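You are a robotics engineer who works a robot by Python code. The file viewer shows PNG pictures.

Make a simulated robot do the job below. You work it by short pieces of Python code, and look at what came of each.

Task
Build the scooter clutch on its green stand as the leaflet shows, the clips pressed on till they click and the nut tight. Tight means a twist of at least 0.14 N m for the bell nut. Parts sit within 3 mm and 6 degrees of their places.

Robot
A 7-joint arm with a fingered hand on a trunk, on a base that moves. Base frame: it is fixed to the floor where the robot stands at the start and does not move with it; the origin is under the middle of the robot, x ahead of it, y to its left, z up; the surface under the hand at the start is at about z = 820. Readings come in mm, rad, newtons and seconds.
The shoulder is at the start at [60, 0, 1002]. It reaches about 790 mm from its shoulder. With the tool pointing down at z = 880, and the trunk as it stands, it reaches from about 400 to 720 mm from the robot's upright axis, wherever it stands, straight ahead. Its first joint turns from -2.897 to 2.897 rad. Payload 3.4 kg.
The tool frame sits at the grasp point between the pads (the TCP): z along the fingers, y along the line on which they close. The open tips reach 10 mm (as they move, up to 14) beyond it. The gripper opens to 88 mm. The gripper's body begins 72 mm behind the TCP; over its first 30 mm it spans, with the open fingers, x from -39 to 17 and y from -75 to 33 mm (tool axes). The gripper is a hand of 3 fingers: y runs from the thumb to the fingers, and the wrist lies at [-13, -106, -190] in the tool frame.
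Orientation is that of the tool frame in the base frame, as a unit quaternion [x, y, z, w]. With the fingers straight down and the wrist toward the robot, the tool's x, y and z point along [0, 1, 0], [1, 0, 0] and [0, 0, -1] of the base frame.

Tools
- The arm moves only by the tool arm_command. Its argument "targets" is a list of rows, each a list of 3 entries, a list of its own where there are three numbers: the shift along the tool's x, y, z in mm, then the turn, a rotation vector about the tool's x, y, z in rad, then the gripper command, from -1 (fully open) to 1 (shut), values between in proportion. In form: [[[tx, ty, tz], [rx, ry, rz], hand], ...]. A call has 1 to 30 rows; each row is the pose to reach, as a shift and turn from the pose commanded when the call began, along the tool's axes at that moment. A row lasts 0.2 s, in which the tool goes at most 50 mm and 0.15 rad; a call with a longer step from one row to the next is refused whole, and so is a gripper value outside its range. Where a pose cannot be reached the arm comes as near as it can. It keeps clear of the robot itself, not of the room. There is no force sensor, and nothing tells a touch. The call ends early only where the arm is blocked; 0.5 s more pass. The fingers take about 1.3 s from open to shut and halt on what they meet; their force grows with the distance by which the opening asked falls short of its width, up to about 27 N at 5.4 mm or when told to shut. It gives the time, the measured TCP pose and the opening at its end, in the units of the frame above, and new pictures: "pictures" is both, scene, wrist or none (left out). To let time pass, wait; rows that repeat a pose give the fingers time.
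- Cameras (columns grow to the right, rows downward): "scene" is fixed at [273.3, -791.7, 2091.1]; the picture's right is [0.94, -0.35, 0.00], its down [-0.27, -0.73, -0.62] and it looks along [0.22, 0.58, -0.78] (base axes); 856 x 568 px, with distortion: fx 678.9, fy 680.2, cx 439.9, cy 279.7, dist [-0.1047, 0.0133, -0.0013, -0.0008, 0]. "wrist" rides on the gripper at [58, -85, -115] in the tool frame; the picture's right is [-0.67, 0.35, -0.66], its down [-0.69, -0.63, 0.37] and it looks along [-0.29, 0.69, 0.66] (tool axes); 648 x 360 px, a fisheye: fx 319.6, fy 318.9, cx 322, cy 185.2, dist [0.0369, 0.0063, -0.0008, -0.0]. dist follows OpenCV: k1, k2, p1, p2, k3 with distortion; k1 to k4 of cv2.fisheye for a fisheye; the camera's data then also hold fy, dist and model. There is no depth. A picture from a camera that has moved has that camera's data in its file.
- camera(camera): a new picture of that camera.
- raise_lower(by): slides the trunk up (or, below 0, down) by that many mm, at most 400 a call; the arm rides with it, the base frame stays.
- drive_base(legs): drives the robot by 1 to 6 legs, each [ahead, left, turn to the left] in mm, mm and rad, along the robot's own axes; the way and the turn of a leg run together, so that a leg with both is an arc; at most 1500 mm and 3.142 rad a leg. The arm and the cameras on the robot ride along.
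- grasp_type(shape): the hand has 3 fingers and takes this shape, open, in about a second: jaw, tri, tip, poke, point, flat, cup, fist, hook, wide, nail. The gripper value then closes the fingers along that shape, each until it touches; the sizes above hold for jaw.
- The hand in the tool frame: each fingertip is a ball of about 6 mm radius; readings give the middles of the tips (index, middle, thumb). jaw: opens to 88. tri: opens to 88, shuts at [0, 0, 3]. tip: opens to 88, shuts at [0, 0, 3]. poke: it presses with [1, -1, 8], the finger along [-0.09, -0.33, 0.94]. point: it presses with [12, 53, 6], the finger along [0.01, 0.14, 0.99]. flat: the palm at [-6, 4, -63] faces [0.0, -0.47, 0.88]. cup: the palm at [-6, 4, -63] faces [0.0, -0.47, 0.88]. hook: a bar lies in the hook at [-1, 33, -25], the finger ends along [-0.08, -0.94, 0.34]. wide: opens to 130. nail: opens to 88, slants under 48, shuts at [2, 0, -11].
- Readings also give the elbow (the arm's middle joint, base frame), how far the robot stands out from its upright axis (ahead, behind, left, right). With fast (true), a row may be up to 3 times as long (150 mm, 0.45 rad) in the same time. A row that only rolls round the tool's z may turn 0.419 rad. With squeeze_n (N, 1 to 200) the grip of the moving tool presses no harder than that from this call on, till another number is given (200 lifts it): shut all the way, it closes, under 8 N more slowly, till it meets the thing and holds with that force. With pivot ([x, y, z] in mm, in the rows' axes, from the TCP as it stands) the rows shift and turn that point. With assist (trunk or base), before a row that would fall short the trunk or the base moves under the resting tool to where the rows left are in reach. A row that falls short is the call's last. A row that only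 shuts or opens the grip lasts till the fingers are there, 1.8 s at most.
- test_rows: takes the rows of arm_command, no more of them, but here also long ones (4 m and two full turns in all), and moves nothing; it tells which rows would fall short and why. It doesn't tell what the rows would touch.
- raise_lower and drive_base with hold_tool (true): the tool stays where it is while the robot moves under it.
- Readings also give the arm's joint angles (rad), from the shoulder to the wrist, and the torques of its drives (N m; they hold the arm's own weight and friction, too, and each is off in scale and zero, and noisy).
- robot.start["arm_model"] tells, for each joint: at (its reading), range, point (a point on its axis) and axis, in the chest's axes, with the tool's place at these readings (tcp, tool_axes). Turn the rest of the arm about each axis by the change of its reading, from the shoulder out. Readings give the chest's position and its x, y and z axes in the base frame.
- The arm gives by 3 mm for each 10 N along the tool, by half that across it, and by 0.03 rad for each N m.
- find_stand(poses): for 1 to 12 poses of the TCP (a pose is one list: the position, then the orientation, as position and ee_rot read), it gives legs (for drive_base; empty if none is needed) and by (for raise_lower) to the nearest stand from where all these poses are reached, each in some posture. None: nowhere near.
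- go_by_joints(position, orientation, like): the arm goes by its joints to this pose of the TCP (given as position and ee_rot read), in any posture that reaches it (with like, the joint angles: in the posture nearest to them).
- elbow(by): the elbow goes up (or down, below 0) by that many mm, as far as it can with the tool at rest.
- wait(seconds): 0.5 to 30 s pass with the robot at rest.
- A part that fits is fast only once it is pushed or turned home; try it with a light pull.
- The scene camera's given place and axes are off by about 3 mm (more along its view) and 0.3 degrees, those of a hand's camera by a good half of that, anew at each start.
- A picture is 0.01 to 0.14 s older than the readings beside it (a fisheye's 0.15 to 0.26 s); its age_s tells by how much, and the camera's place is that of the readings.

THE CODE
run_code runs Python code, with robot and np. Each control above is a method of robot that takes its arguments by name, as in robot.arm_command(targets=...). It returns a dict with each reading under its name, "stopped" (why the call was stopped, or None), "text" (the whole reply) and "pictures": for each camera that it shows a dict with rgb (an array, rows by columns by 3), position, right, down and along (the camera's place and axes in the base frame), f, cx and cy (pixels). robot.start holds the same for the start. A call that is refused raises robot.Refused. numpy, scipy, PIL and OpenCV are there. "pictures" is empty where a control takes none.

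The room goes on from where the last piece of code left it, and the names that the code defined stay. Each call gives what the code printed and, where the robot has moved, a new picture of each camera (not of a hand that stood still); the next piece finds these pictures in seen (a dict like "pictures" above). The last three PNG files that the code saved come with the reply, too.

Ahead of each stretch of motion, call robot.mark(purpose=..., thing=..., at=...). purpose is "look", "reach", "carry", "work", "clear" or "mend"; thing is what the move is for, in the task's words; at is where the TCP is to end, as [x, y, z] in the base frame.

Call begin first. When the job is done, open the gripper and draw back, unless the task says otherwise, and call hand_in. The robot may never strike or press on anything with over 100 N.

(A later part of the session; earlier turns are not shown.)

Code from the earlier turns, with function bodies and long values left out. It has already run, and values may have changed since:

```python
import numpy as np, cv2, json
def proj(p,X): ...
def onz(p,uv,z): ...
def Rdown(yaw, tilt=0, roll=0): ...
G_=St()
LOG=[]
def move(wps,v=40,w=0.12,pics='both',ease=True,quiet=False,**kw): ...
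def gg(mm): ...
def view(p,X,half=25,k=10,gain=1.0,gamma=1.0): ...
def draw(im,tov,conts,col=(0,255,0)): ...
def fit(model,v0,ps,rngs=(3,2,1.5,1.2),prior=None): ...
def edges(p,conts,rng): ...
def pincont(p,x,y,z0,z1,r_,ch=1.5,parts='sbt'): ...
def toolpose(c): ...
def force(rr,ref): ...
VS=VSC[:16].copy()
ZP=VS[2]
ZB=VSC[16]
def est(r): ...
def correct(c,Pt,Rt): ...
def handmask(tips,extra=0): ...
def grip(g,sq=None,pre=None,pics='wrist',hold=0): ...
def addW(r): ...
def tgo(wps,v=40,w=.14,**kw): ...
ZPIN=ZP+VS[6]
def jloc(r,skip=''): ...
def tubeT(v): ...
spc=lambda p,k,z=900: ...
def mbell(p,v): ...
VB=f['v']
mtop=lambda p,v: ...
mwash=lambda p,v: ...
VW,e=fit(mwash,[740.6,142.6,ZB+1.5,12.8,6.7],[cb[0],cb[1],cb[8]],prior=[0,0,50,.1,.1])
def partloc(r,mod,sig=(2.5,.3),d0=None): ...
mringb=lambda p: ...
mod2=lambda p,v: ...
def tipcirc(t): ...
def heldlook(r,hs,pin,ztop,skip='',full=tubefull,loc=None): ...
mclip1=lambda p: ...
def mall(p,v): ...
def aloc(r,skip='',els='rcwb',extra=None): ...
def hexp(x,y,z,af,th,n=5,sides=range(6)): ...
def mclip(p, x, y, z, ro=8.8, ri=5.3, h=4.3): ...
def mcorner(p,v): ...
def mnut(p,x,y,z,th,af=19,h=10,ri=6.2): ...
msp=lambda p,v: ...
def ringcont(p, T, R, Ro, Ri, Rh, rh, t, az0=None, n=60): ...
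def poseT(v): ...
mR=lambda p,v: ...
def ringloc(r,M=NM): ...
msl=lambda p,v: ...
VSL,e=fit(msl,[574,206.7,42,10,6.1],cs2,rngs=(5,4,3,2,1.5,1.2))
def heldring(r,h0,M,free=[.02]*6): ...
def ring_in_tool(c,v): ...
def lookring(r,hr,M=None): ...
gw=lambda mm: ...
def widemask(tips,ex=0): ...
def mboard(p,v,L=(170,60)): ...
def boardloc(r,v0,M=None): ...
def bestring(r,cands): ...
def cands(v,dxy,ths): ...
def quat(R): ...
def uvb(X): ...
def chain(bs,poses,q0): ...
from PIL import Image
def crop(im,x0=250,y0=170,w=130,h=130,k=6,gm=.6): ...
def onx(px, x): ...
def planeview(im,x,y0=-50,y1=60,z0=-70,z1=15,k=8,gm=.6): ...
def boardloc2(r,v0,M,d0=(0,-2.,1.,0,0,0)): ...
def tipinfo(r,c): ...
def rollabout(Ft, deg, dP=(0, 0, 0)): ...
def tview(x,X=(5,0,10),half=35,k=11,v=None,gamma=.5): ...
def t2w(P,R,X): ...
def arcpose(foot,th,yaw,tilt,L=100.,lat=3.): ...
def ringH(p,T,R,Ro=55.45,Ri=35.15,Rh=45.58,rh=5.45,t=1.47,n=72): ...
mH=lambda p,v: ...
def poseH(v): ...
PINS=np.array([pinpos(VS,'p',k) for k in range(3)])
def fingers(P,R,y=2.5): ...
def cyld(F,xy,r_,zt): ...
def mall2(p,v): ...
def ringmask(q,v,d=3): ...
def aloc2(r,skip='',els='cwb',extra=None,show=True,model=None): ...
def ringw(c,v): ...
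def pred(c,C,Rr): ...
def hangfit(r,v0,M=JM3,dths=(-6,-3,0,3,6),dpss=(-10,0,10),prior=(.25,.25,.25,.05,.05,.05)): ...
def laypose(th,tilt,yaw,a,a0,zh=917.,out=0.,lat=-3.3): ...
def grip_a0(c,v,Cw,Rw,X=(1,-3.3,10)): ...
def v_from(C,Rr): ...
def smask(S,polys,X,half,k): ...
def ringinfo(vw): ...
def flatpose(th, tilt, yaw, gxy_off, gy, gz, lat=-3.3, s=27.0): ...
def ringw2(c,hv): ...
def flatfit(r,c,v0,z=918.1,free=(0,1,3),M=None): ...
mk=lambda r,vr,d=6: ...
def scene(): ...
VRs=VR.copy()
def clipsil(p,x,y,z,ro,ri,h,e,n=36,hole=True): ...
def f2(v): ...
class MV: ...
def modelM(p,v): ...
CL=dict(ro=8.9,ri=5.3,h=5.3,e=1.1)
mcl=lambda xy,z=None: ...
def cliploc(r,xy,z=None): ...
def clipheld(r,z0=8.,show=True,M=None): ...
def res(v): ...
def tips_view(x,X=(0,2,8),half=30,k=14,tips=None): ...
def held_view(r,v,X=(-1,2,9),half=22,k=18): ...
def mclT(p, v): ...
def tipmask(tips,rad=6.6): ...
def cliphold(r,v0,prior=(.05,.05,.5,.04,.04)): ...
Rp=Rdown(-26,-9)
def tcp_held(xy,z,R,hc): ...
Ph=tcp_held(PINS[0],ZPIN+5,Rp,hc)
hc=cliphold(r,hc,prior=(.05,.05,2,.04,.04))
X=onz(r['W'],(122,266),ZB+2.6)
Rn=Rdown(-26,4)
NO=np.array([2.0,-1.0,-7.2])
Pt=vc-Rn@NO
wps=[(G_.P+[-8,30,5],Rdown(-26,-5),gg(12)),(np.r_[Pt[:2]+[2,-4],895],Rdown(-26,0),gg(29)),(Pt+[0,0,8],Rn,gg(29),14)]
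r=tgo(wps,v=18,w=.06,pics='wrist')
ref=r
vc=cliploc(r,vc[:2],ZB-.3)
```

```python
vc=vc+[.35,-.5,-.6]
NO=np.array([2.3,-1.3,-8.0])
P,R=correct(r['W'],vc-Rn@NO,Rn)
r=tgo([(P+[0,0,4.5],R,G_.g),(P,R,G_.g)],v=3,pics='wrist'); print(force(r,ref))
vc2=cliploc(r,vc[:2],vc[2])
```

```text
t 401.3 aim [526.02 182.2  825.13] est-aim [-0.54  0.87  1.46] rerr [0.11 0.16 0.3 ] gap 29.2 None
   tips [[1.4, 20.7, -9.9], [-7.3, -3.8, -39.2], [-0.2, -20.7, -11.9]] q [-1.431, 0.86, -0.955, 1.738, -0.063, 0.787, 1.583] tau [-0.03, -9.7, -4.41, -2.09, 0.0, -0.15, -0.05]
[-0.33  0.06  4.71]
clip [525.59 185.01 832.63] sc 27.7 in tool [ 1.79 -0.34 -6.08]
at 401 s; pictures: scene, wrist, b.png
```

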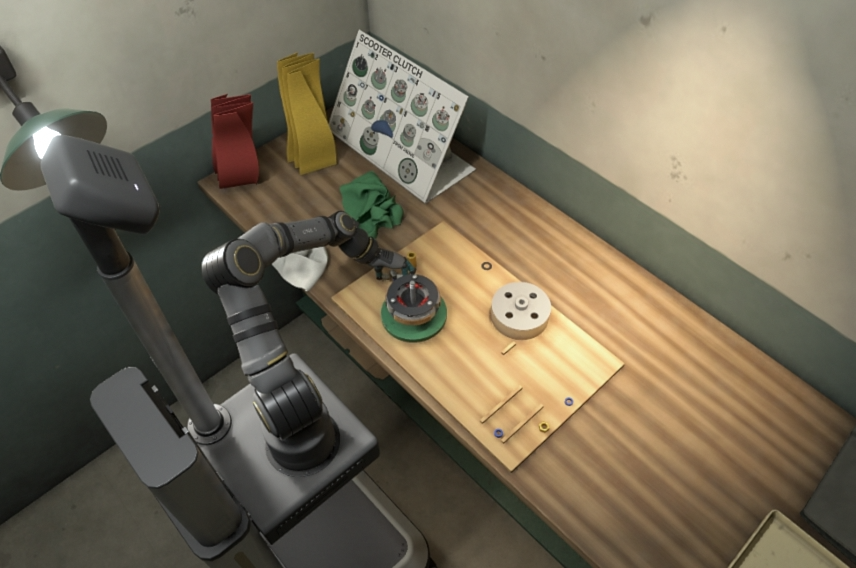

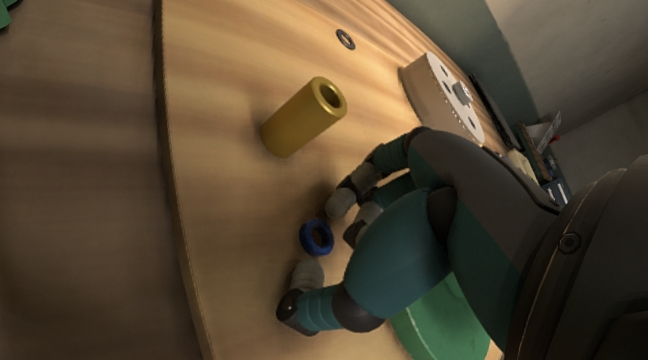

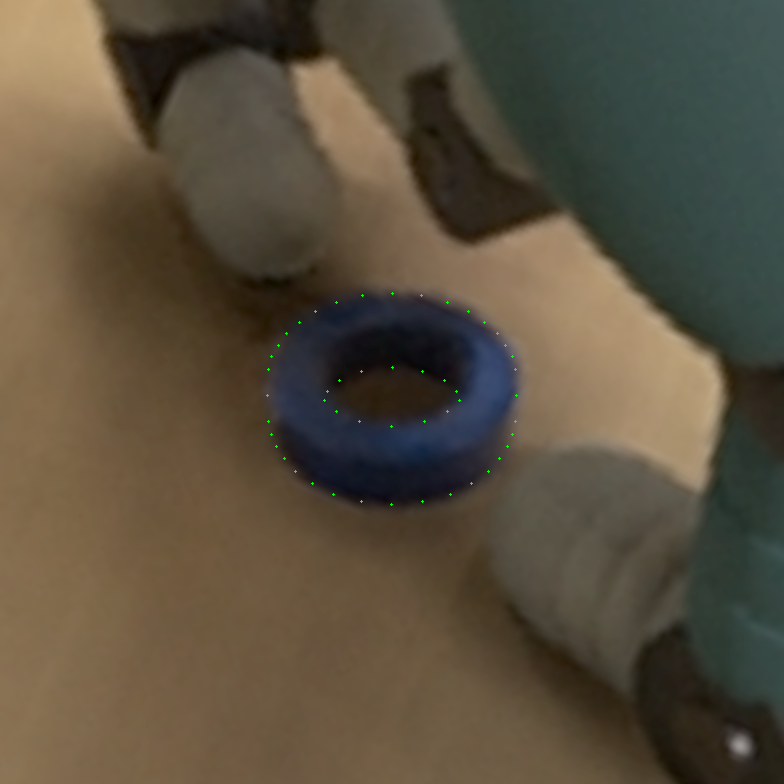

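```python
r=grip(1,sq=5,hold=1); print(force(r,ref))
hc=cliphold(r,[-2,2.3,6.3,0,3],prior=(.05,.05,2,.04,.04)); im0=held_view(r,hc)
robot.mark(purpose='carry',thing='clip',at=[549.,109.,915.])
r=tgo([(G_.P+[0,0,15],G_.R,1)],v=8,pics='wrist')
hc=cliphold(r,hc,prior=(.05,.05,1,.04,.04))
Image.fromarray(np.hstack([im0,held_view(r,hc)])).save('b.png')
```

```text
t 402.9 gap 12.1 tips [[2.6, 10.0, -10.1], [-7.7, -3.0, -44.1], [1.8, -14.2, -12.6]] None
[-1.27  0.68  4.38]
held [-2.92  2.16  6.32 -0.08  3.26] sc 22.8
t 404.1 aim [525.81 182.55 840.72] est-aim [-1.08  1.13 -1.66] rerr [-0.19  0.07  0.07] gap 11.4 None
   tips [[2.0, 10.0, -11.0], [-7.0, -1.5, -47.8], [1.8, -14.2, -12.6]] q [-1.447, 0.833, -0.974, 1.737, -0.077, 0.813, 1.574] tau [-0.3, -10.43, -6.31, -3.34, -0.29, -0.06, 0.0]
held [-3.16  2.25  6.3  -1.65  3.56] sc 23.5
at 404 s; pictures: scene, wrist, b.png
```

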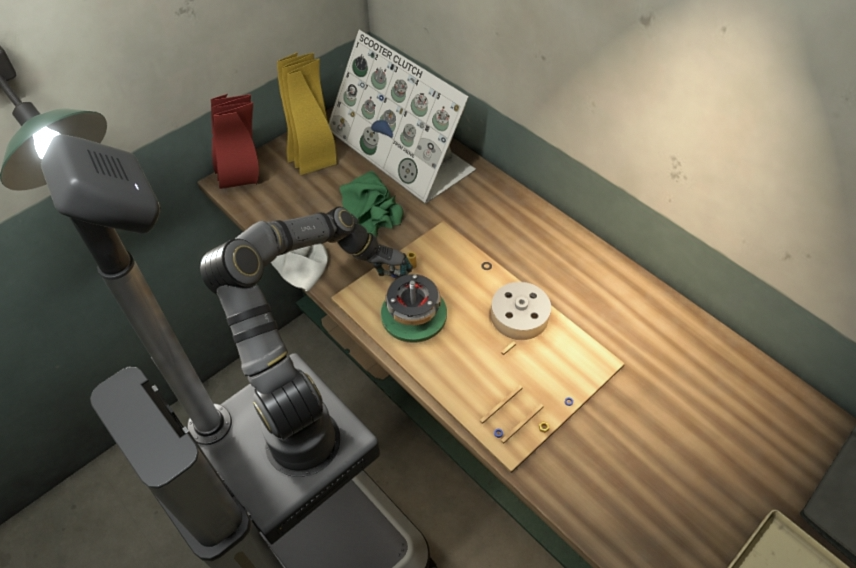

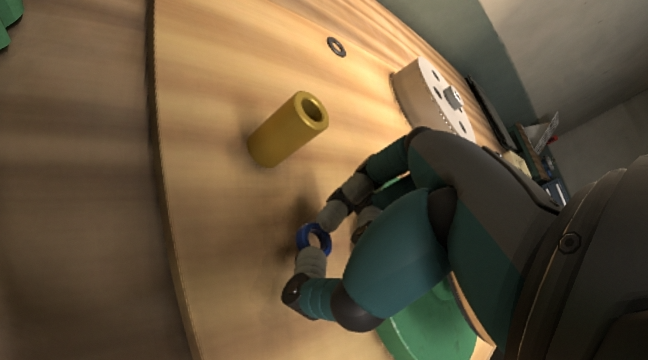

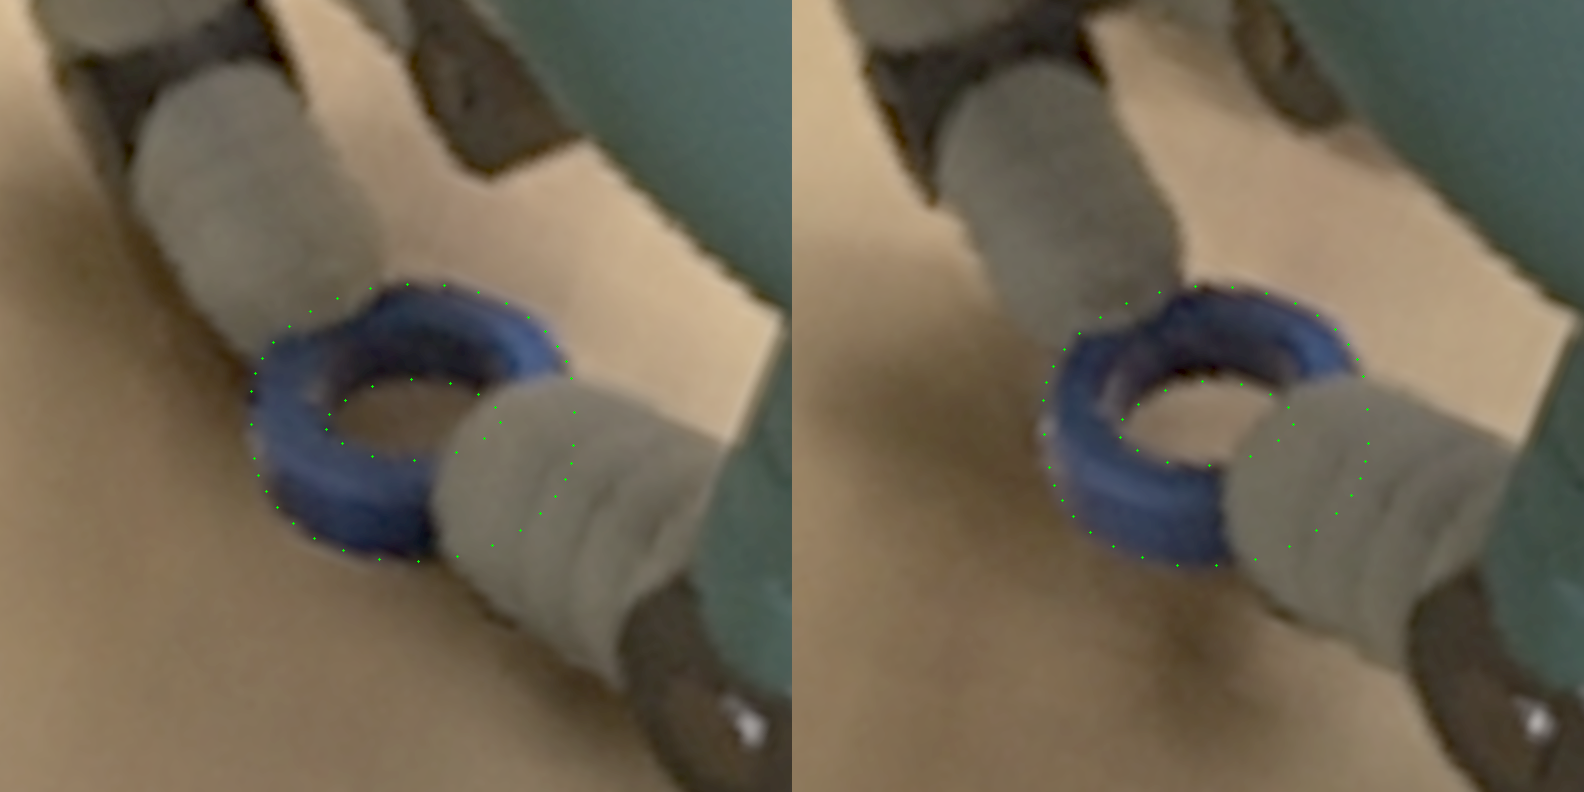

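```python
hc=np.array([-2.5,2.0,5.7,-1,3.5])
Rp=Rdown(-26,3.5)
Ph=tcp_held(PINS[0],ZPIN+4.5,Rp,hc); print(Ph)
wps=[(G_.P+[4,-6,40],Rp,1),(np.r_[Ph[:2]+[-12,38],Ph[2]+1],Rp,1),(Ph+[-3,10,3],Rp,1),(Ph,Rp,1,7)]
r=tgo(wps,v=15,w=.05,pics='both'); ref=r
hc2=cliphold(r,hc,prior=(.05,.05,2,.04,.04))
VRING=np.r_[VS[:2],909.3,64.4,0,0,VRs[6:]]
def mall3(p,v):
    sk=p.get('skip',''); e=p.get('els2','wb'); c=mR(p,VRING)[:2]
    if 'w' in e: c+=mwash(p,VW)
    if 'b' in e: c+=mbell(p,VB)
    if 'l' in e: c+=msl(p,VSL)
    for k in range(3):
        if 'q%d'%k not in sk: c+=pincont(p,*PINS[k],910.8,ZP+VS[6],VS[5])
    return c
c=aloc2(r,els='wbl',skip='q0q1q2',model=mall3)
def pinlook(r,c,hc,k,xy=None,ztop=None):
    xy=PINS[k] if xy is None else xy; ztop=ZPIN if ztop is None else ztop
    Pe,Re=toolpose(c); X=t2w(Pe,Re,hc[:3]); print('clip at',X,'move',xy-X[:2],'above pin top %.1f'%(X[2]-ztop))
    im,tov,_=view(c,np.r_[xy,ztop],half=22,k=18,gamma=.6); draw(im,tov,pincont(c,*xy,910.8,ztop,4.95))
    Image.fromarray(np.hstack([im,held_view(r,hc)])).save('b.png'); return xy-X[:2],X[2]-ztop
d,gp=pinlook(r,c,hc2,0)
```

```text
[551.93 107.22 917.03]
t 406.9 aim [551.93 107.22 917.03] est-aim [-0.13 -0.71  0.54] rerr [-0.11 -0.05 -0.19] gap 11.4 None
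   tips [[2.0, 10.0, -11.0], [-7.0, -1.5, -47.8], [1.8, -14.2, -12.6]] q [-1.56, 0.553, -1.225, 1.922, -0.22, 0.815, 1.433] tau [-0.52, -6.34, -4.8, -3.76, -0.23, -0.18, 0.06]
held [-2.79  2.21  5.83 -2.98  2.  ] sc 22.5
loc [ 0.57  1.43 -2.01 -0.18 -0.26 -0.19] [0.3] [552.55 107.4  916.12]
clip at [550.7  110.81 921.74] move [-0.44 -0.55] above pin top 3.7
at 407 s; pictures: scene, wrist, a.png, b.png
```

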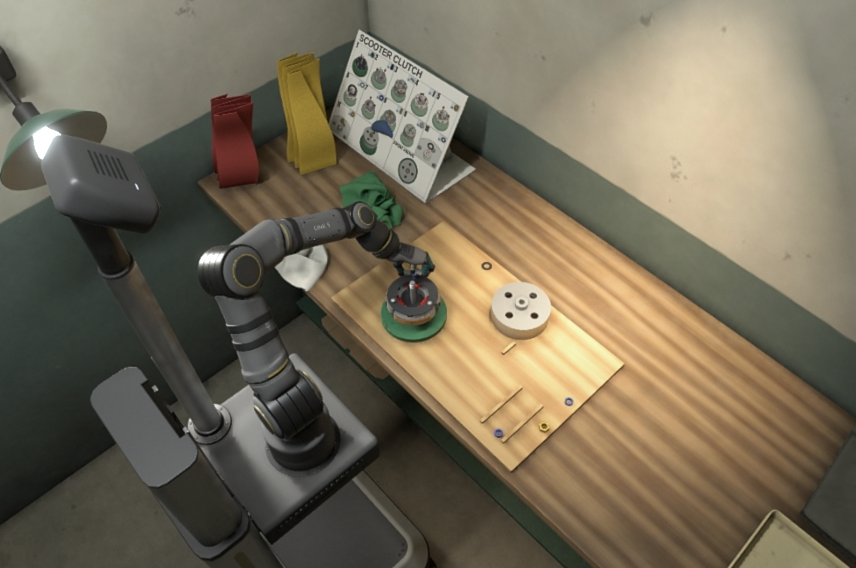

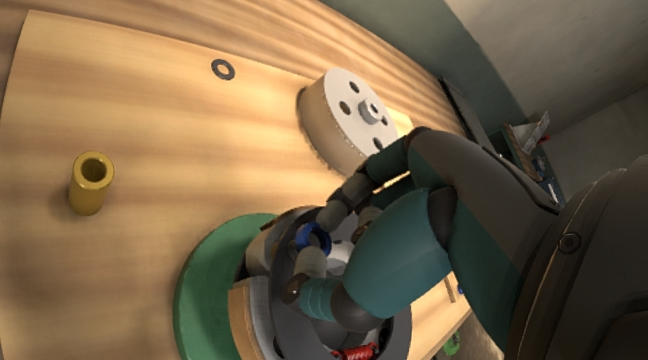

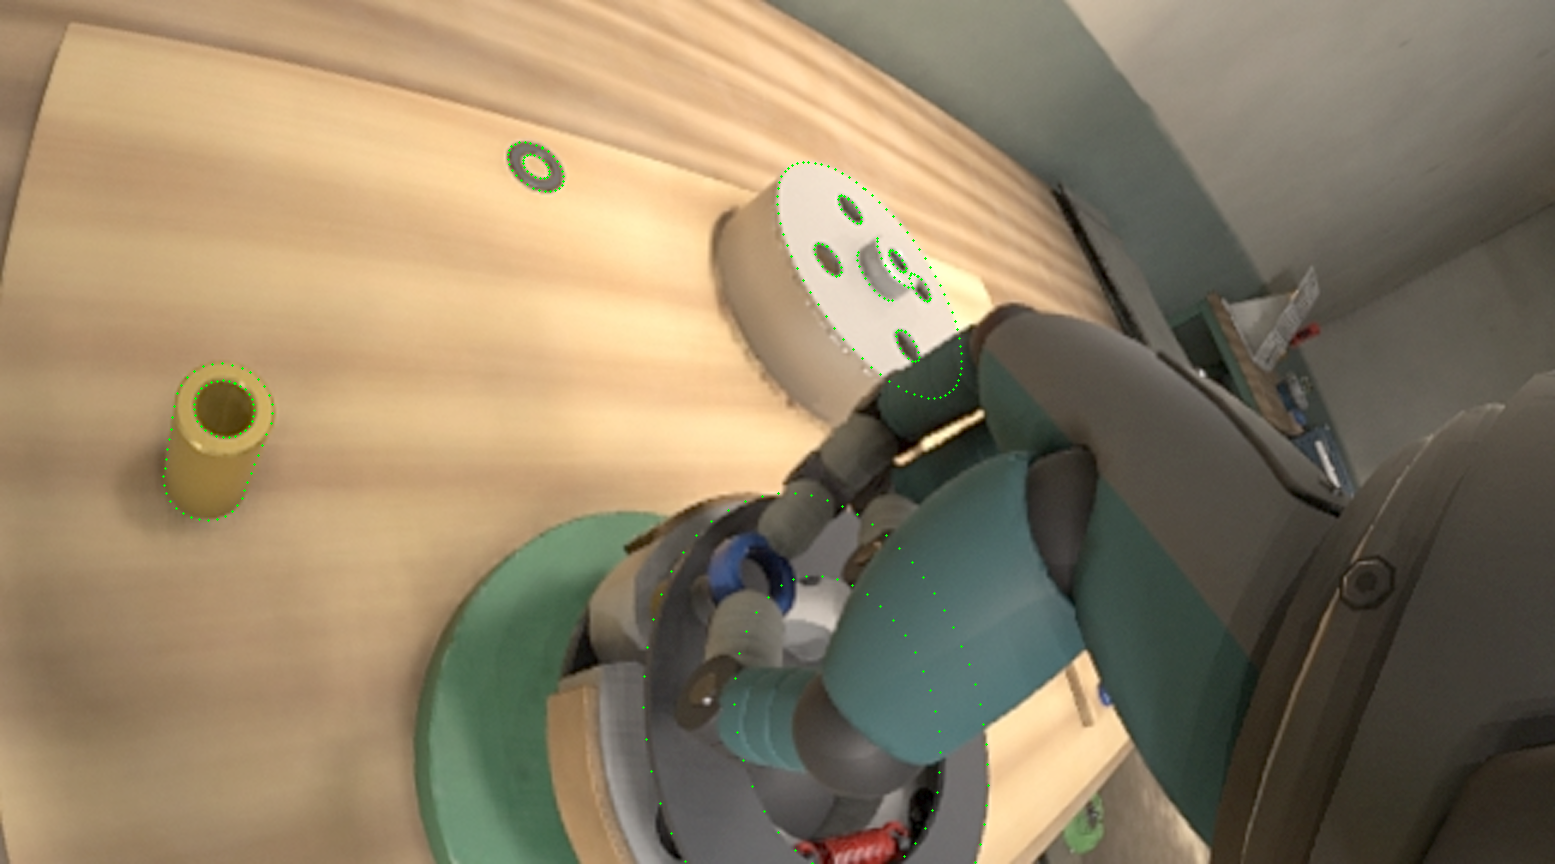

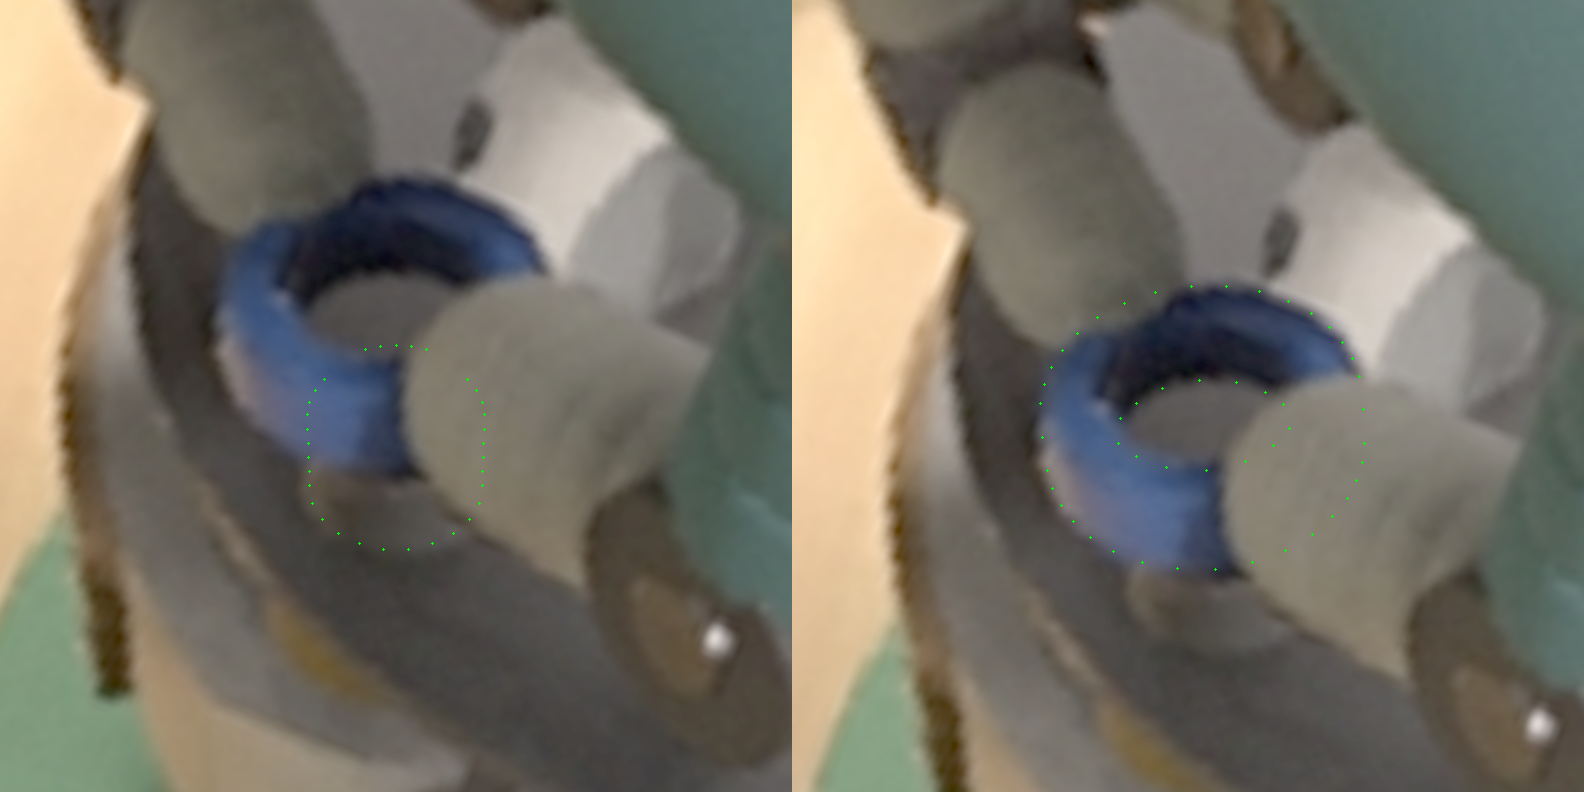

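```python
r=tgo([(G_.P+np.r_[d,-2.5],G_.R,1),(G_.P+np.r_[d,-6.7],G_.R,1)],v=2,pics='wrist'); print(force(r,ref))
hc3=cliphold(r,hc2,prior=(.05,.05,1,.04,.04))
c=aloc2(r,els='wbl',skip='q0q1q2',model=mall3,show=False)
d,gp=pinlook(r,c,hc3,0)
```

```text
t 408.3 aim [551.4  106.16 910.71] est-aim [-1.04 -0.51 -1.29] rerr [-0.03 -0.02 -0.06] gap 11.1 None
   tips [[2.0, 10.0, -11.0], [-7.0, -1.5, -47.8], [1.8, -14.2, -12.6]] q [-1.553, 0.567, -1.215, 1.936, -0.215, 0.794, 1.442] tau [-0.17, -6.3, -5.71, -3.01, -0.4, 0.01, 0.02]
[-0.53  1.53  0.01]
held [-2.13  2.46  5.9   1.09  8.7 ] sc 17.9
loc [ 1.99  0.9  -0.69 -0.17 -0.24 -0.27] [0.3] [552.36 105.96 909.25]
clip at [551.21 109.31 914.98] move [-0.95  0.95] above pin top -3.1
at 408 s; pictures: scene, wrist, b.png
```

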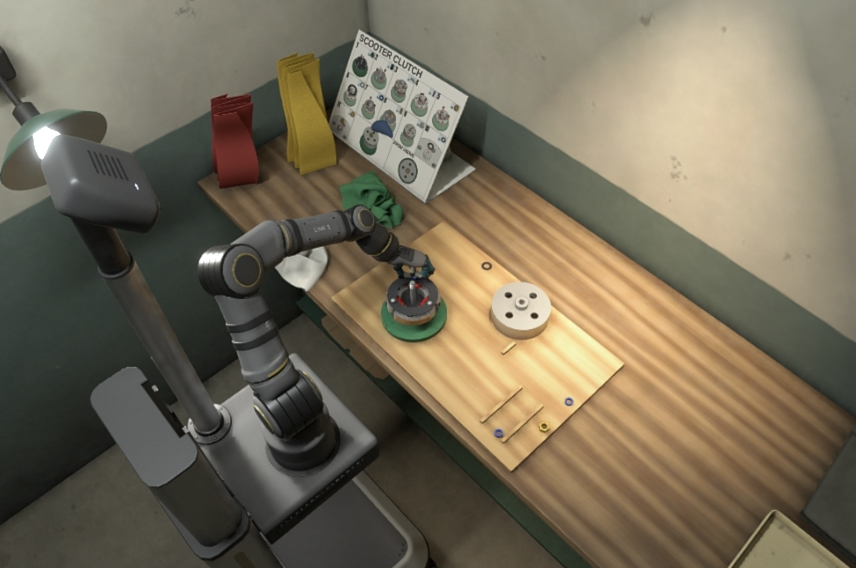

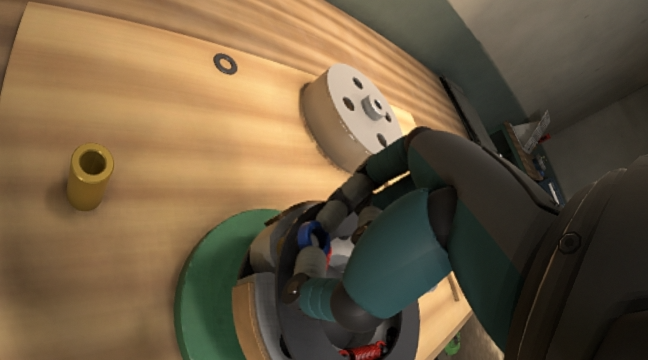

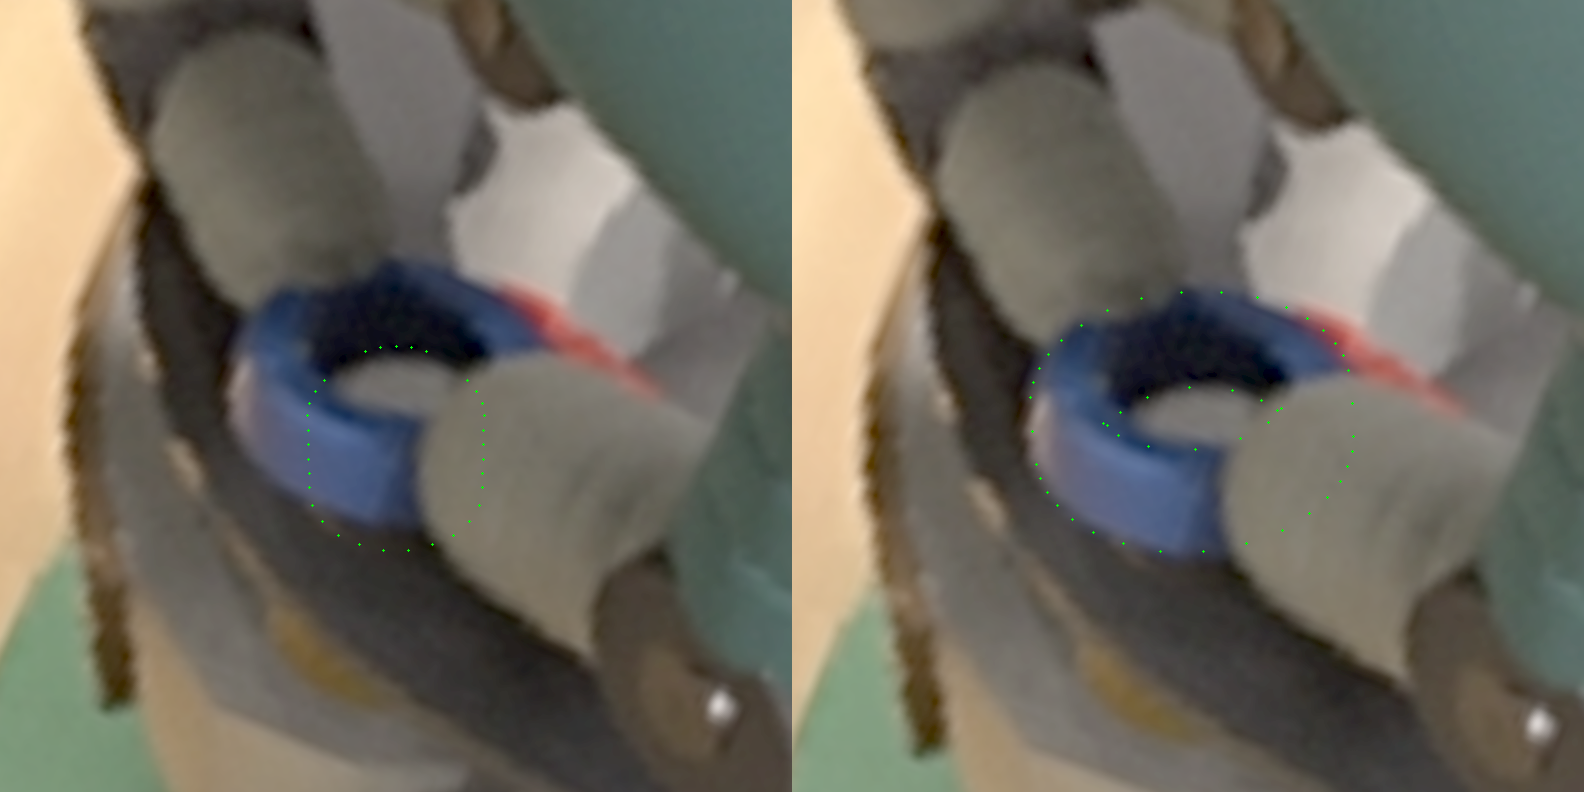

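```python
r=tgo([(G_.P+[-.8,.6,-.5],G_.R,1),(G_.P+[-.8,.6,-4.2],G_.R,1)],v=1.3,pics='wrist'); print(force(r,ref))
hc4=cliphold(r,hc3,prior=(.05,.05,.3,.04,.04))
c=aloc2(r,els='wbl',skip='q0q1q2',model=mall3,show=False)
d,gp=pinlook(r,c,hc4,0)
```

```text
t 409.8 aim [550.19 106.56 906.  ] est-aim [0.67 1.19 1.78] rerr [-0.02 -0.01 -0.03] gap 11.7 None
   tips [[2.0, 10.0, -11.0], [-7.0, -1.5, -47.8], [1.1, -14.3, -11.6]] q [-1.545, 0.576, -1.204, 1.932, -0.208, 0.789, 1.443] tau [-0.64, -6.72, -3.1, -2.74, 0.16, -0.18, -0.06]
[ 0.62 -0.66  4.37]
held [-5.62  4.09 10.41  5.38 -1.54] sc 18.3
loc [ 1.55 -0.22 -2.17 -0.09 -0.23 -0.3 ] [0.3] [552.35 107.06 905.97]
clip at [548.54 113.55 915.98] move [ 1.72 -3.29] above pin top -2.1
at 410 s; pictures: scene, wrist, b.png
```

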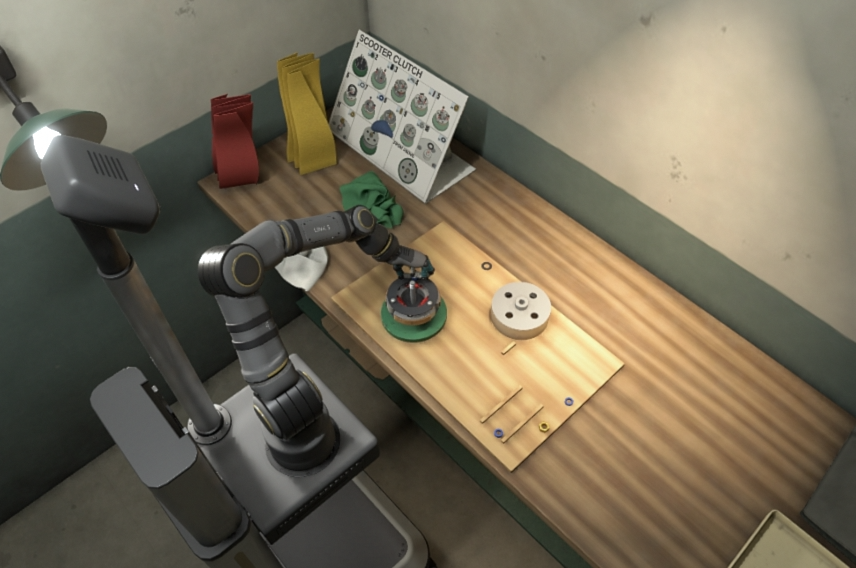

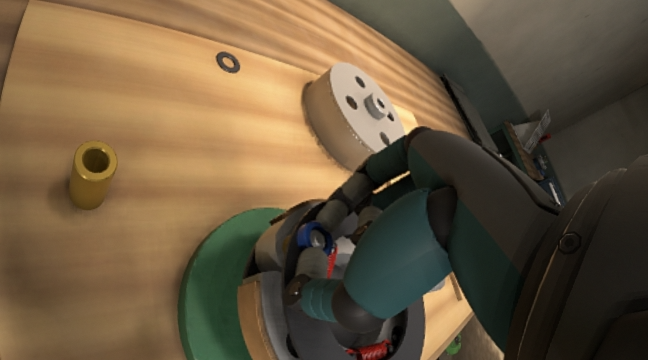

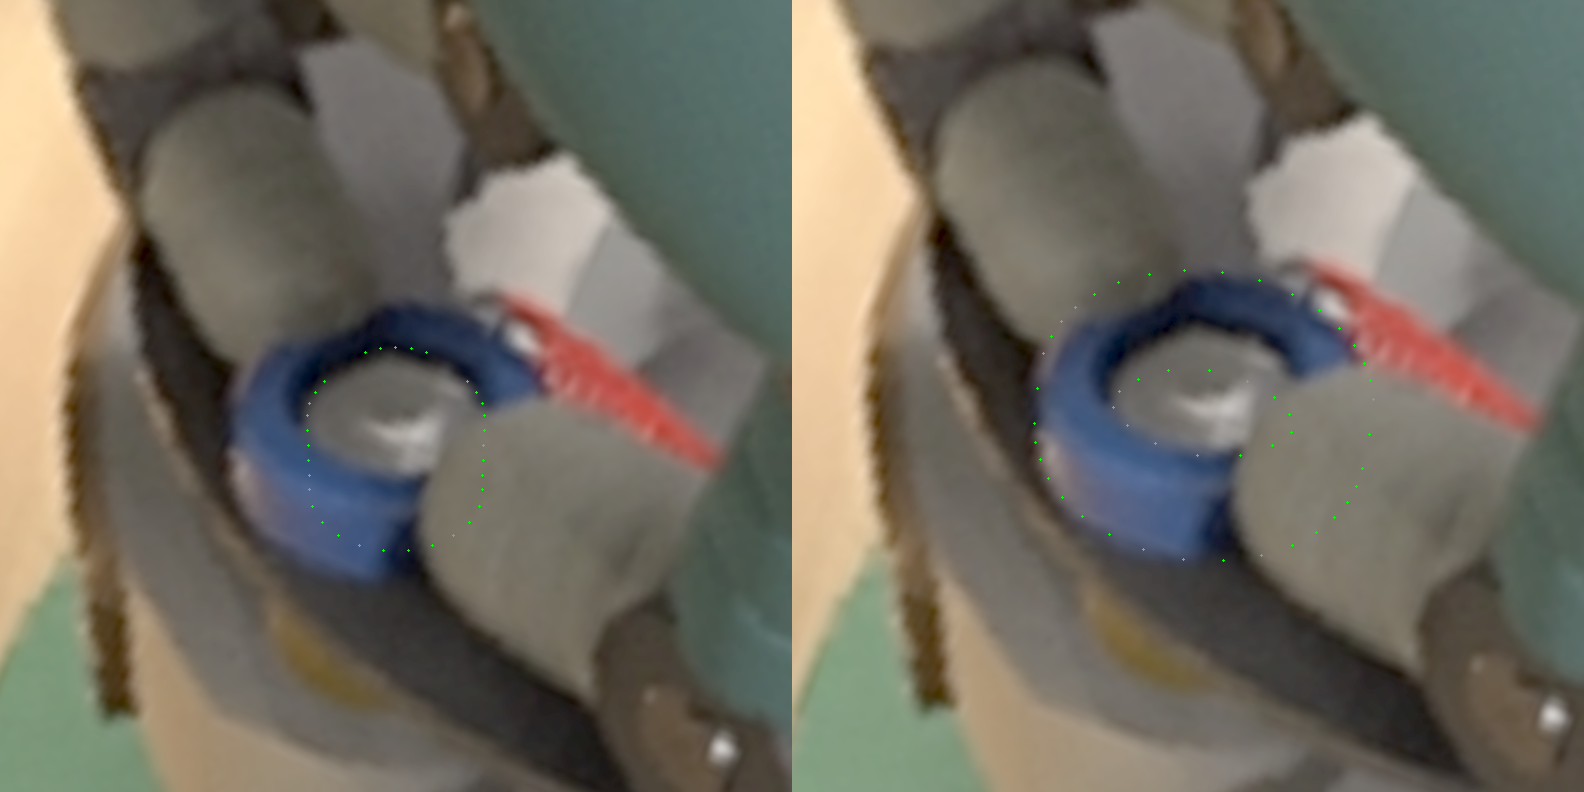

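```python
def clipz(r,c,k,z0=912.,show=True):
    cc=dict(c); cc['mask']=tipmask(r['fingertips']) if G_.last.get('shape')=='nail' else handmask(r['fingertips'],1)
    m=lambda p,v: clipsil(p,v[0],v[1],v[2],hole=False,**CL); best=None
    for z in(z0-1.5,z0,z0+1.5):
        v,e=fit(m,[*PINS[k],z],[cc],rngs=(3,2,1.5,1.2),prior=[1.5,1.5,.01])
        E,N,Wt=edges(cc,m(cc,v),1.5); res=((proj(cc,np.vstack(m(cc,v)))-E)*N).sum(1); sc=(Wt*(abs(res)<.5)).sum()
        if best is None or sc>best[0]: best=(sc,v)
    v=best[1]; print('clip on pin',v[:2]-PINS[k],'bottom z %.2f'%v[2],'sc %.1f'%best[0])
    im,tov,_=view(c,np.r_[PINS[k],ZPIN-2],half=20,k=20,gamma=.6); im0=im.copy(); draw(im,tov,m(c,v)+pincont(c,*PINS[k],916,ZPIN,4.95,parts='t'))
    if show: Image.fromarray(np.hstack([im0,im])).save('b.png')
    return v[2]
zc=clipz(r,c,0)
Pe,Re=toolpose(c)
P0=G_.P+np.array([0,0,.8])+G_.R@[-.4,-.5,0]
robot.mark(purpose='work',thing='clip',at=[float(x) for x in P0+[0,0,3]])
r=tgo([(G_.P+[0,0,1],G_.R,gg(20),.6),(P0+[0,0,7.5],G_.R,gg(20),4),(P0+[0,0,8],G_.R,gg(8),.2)],v=3,pics='wrist',squeeze_n=200); ref=r
c=aloc2(r,els='wbl',skip='q0q1q2',model=mall3,show=False)
zc=clipz(r,c,0); Pe,Re=toolpose(c); tp=Pe+np.array(r['fingertips'])@Re.T; print('tips rel pin',(tp[[0,2],:2]-PINS[0])@Re[:2,:2],tp[[0,2],2])
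```

```text
clip on pin [-0.05  0.75] bottom z 913.04 sc 16.4
t 413.3 aim [549.83 106.9  915.48] est-aim [ 0.13  0.7  -0.75] rerr [-0.01 -0.01 -0.02] gap 7.7 None
   tips [[2.9, 10.5, -9.9], [-7.1, -2.8, -40.0], [2.7, -10.4, -10.4]] q [-1.562, 0.559, -1.222, 1.925, -0.218, 0.81, 1.438] tau [-0.39, -6.91, -5.04, -3.84, -0.29, -0.13, 0.01]
loc [ 1.71  0.16 -1.92 -0.18 -0.23 -0.22] [0.3] [551.74 107.19 913.34]
clip on pin [0.22 0.59] bottom z 912.67 sc 17.6
tips rel pin [[ 0.86 12.48]
 [ 0.65 -8.36]] [923.91 923.  ]
at 413 s; pictures: scene, wrist, b.png
```

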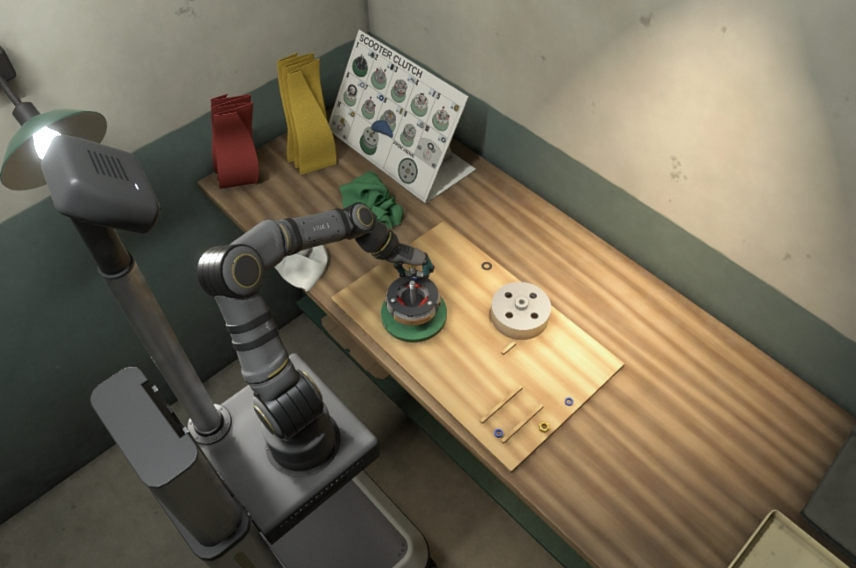

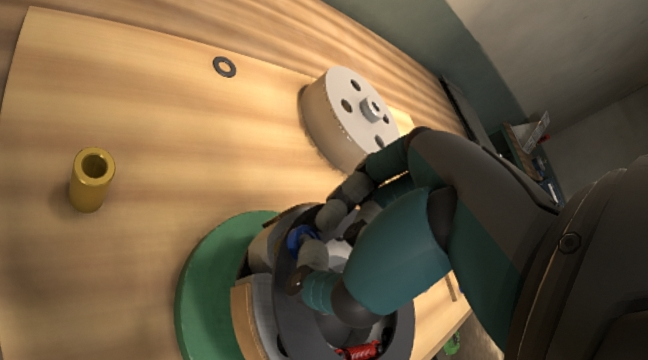

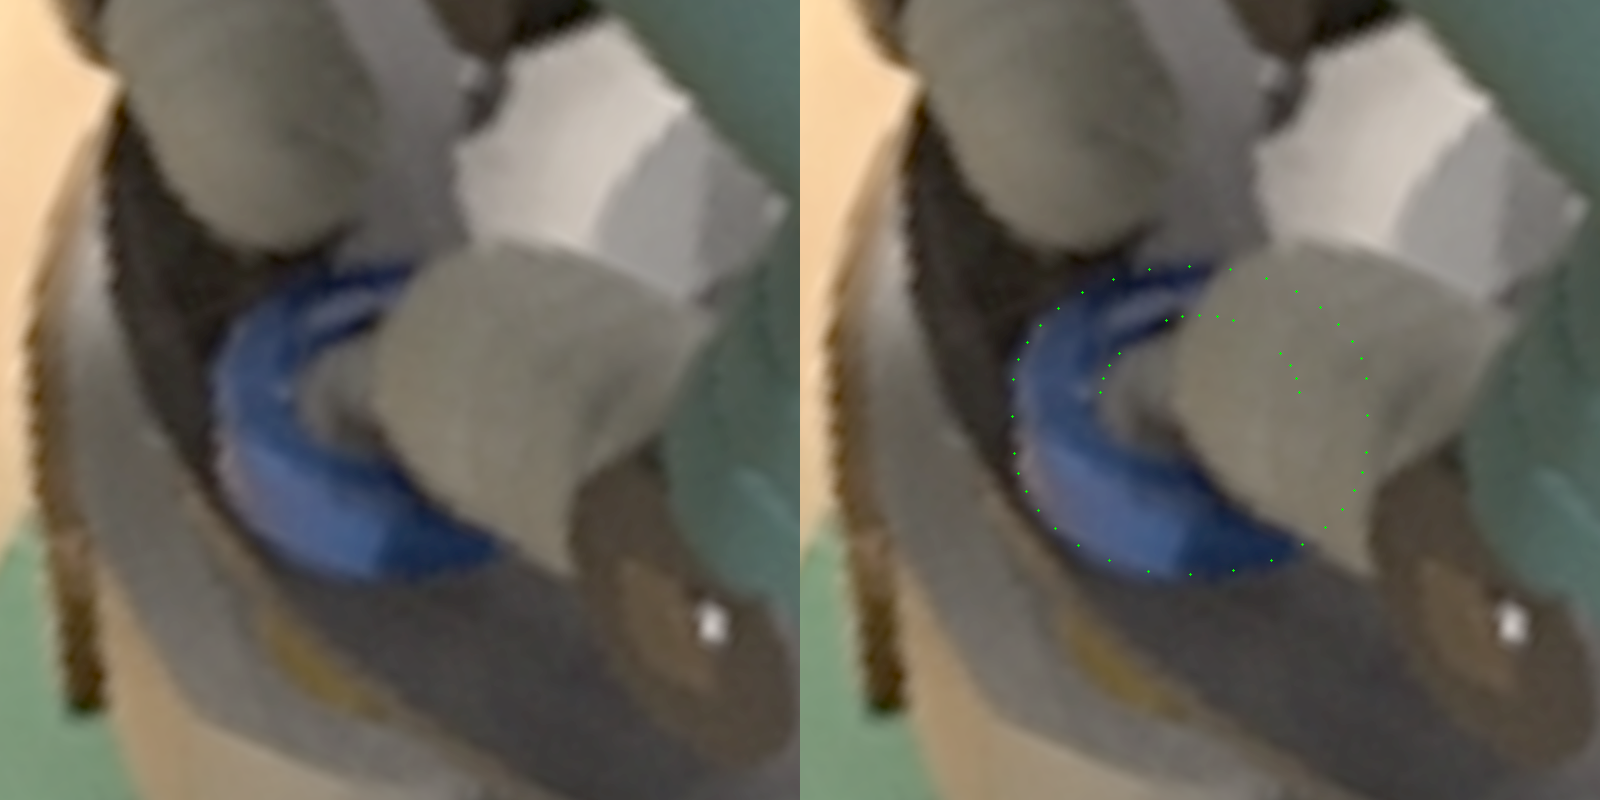

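```python
dP=G_.R@[-.4,-1.9,0]; dP[2]=0
r=tgo([(G_.P+dP,G_.R,G_.g),(G_.P+dP+[0,0,-5.2],G_.R,G_.g)],v=2,pics='wrist'); print(force(r,ref))
c=aloc2(r,els='wbl',skip='q0q1q2',model=mall3,show=False)
zc=clipz(r,c,0); Pe,Re=toolpose(c); tp=Pe+np.array(r['fingertips'])@Re.T; print('tips rel pin',(tp[[0,2],:2]-PINS[0])@Re[:2,:2],tp[[0,2],2])
```

```text
t 415.0 aim [548.   107.66 909.98] est-aim [-0.14 -1.22  2.65] rerr [-0.04 -0.16 -0.07] gap 10.0 None
   tips [[2.2, 9.9, -10.8], [-7.1, -2.8, -40.0], [2.0, -10.3, -11.8]] q [-1.571, 0.56, -1.225, 1.937, -0.22, 0.803, 1.447] tau [-0.06, -6.04, -3.21, -1.76, 0.12, 0.24, -0.16]
[0.73 0.92 6.47]
loc [ 1.93  0.71 -1.93 -0.13 -0.21 -0.25] [0.31] [549.78 106.64 911.12]
clip on pin [0.31 0.58] bottom z 912.38 sc 14.0
tips rel pin [[-1.22 10.3 ]
 [-1.43 -9.88]] [922.57 922.18]
at 415 s; pictures: scene, wrist, b.png
```

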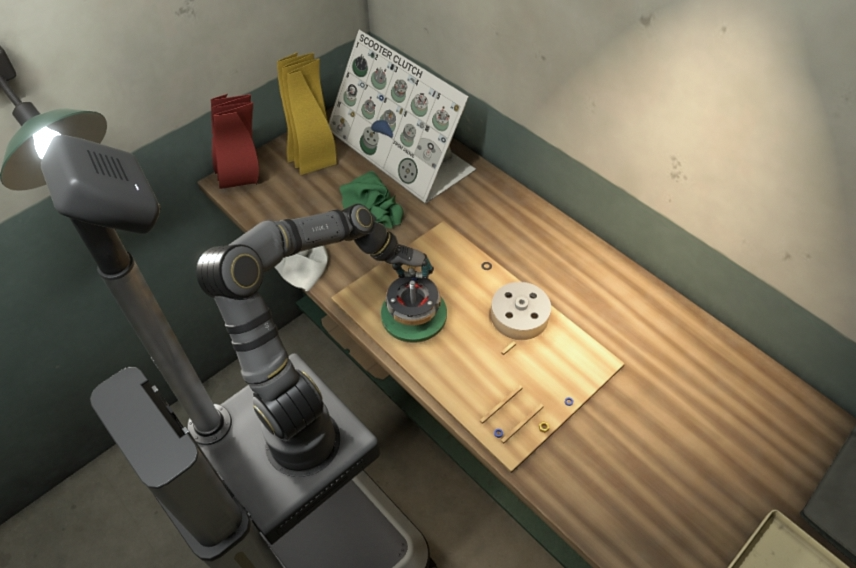

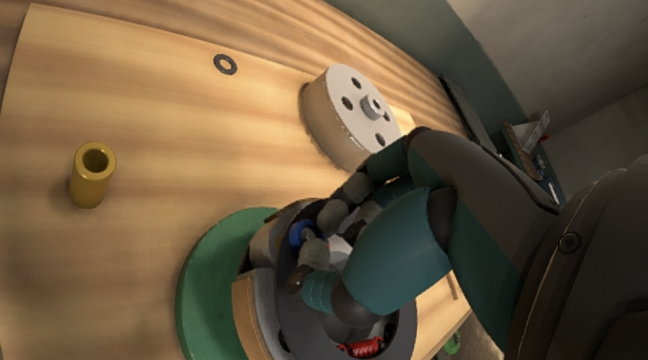

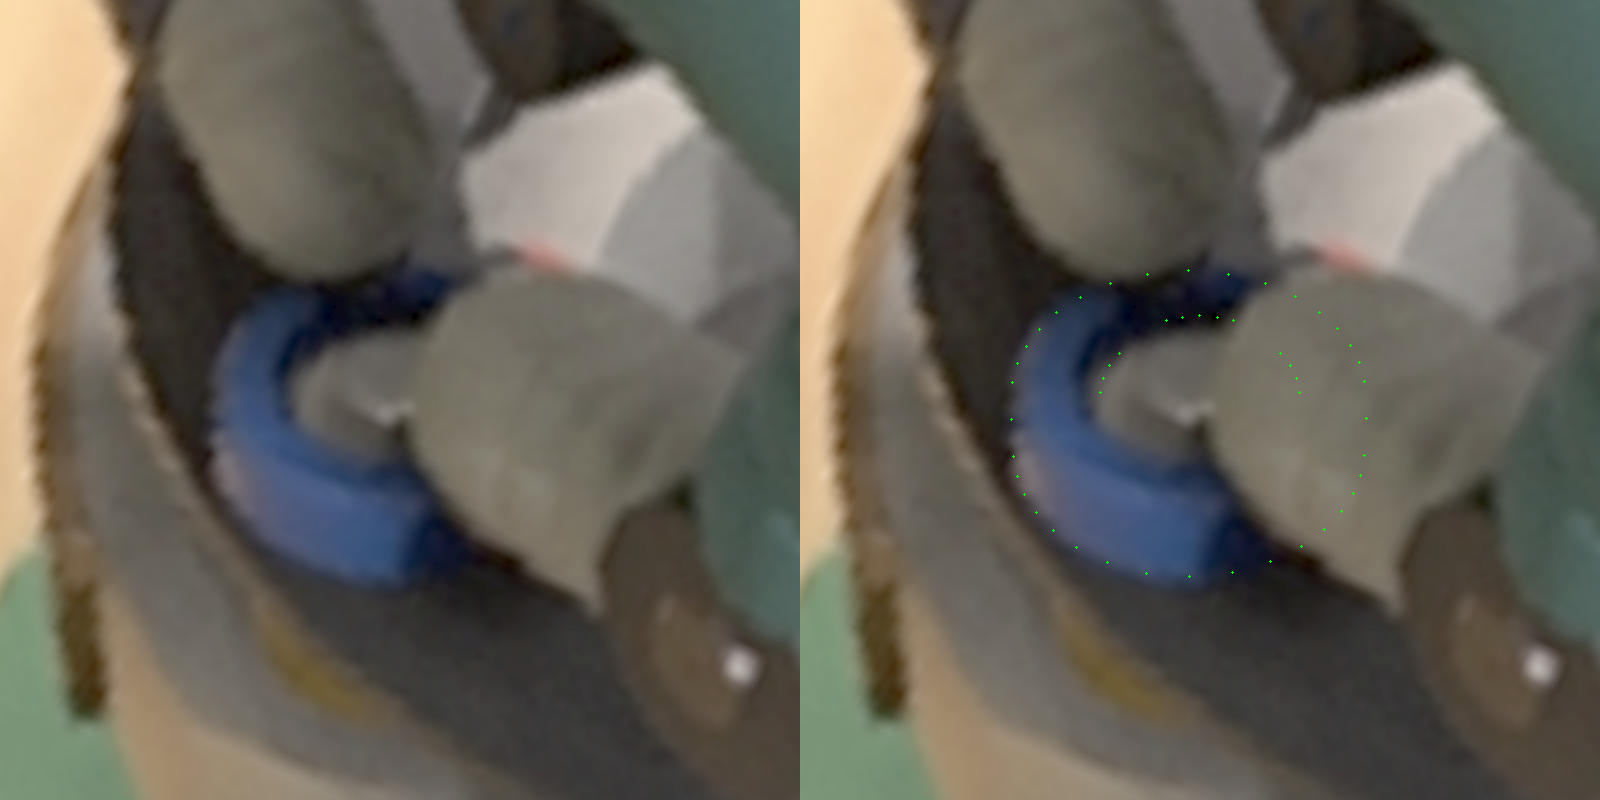

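```python
import inspect
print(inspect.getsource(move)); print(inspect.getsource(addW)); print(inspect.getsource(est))
print(type(ref), ref['position'], ref['joint torques'])
r=LOG[-1]; print(r.keys())
print(force(G_.last,ref))
cam=robot.camera(camera='wrist'); print(cam.keys())
Image.fromarray(cv2.resize(cam['pictures']['wrist']['rgb'],None,fx=2,fy=2,interpolation=cv2.INTER_CUBIC)).save('a.png')
```

```text
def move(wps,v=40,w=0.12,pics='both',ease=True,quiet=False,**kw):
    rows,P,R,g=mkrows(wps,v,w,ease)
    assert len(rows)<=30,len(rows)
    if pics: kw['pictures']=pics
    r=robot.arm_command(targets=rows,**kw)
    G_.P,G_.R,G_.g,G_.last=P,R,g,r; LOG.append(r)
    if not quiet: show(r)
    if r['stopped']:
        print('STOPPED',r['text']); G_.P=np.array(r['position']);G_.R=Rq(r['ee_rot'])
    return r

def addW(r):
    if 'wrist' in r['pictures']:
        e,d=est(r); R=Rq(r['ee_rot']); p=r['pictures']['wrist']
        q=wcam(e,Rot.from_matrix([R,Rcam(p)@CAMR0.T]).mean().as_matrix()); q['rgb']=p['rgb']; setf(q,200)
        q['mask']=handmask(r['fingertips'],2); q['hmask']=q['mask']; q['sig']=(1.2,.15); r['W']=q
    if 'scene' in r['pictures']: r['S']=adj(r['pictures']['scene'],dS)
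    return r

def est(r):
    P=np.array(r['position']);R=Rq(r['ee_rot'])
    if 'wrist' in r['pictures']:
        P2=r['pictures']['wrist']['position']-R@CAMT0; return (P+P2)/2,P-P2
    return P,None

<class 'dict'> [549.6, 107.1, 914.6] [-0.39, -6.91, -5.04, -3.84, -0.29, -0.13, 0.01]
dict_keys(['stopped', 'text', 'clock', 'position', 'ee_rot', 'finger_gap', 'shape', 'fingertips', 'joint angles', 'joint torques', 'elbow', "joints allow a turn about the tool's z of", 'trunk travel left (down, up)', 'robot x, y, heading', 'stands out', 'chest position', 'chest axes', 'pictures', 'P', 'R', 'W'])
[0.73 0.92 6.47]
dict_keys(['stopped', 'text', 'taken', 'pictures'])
at 415 s; pictures: a.png
```

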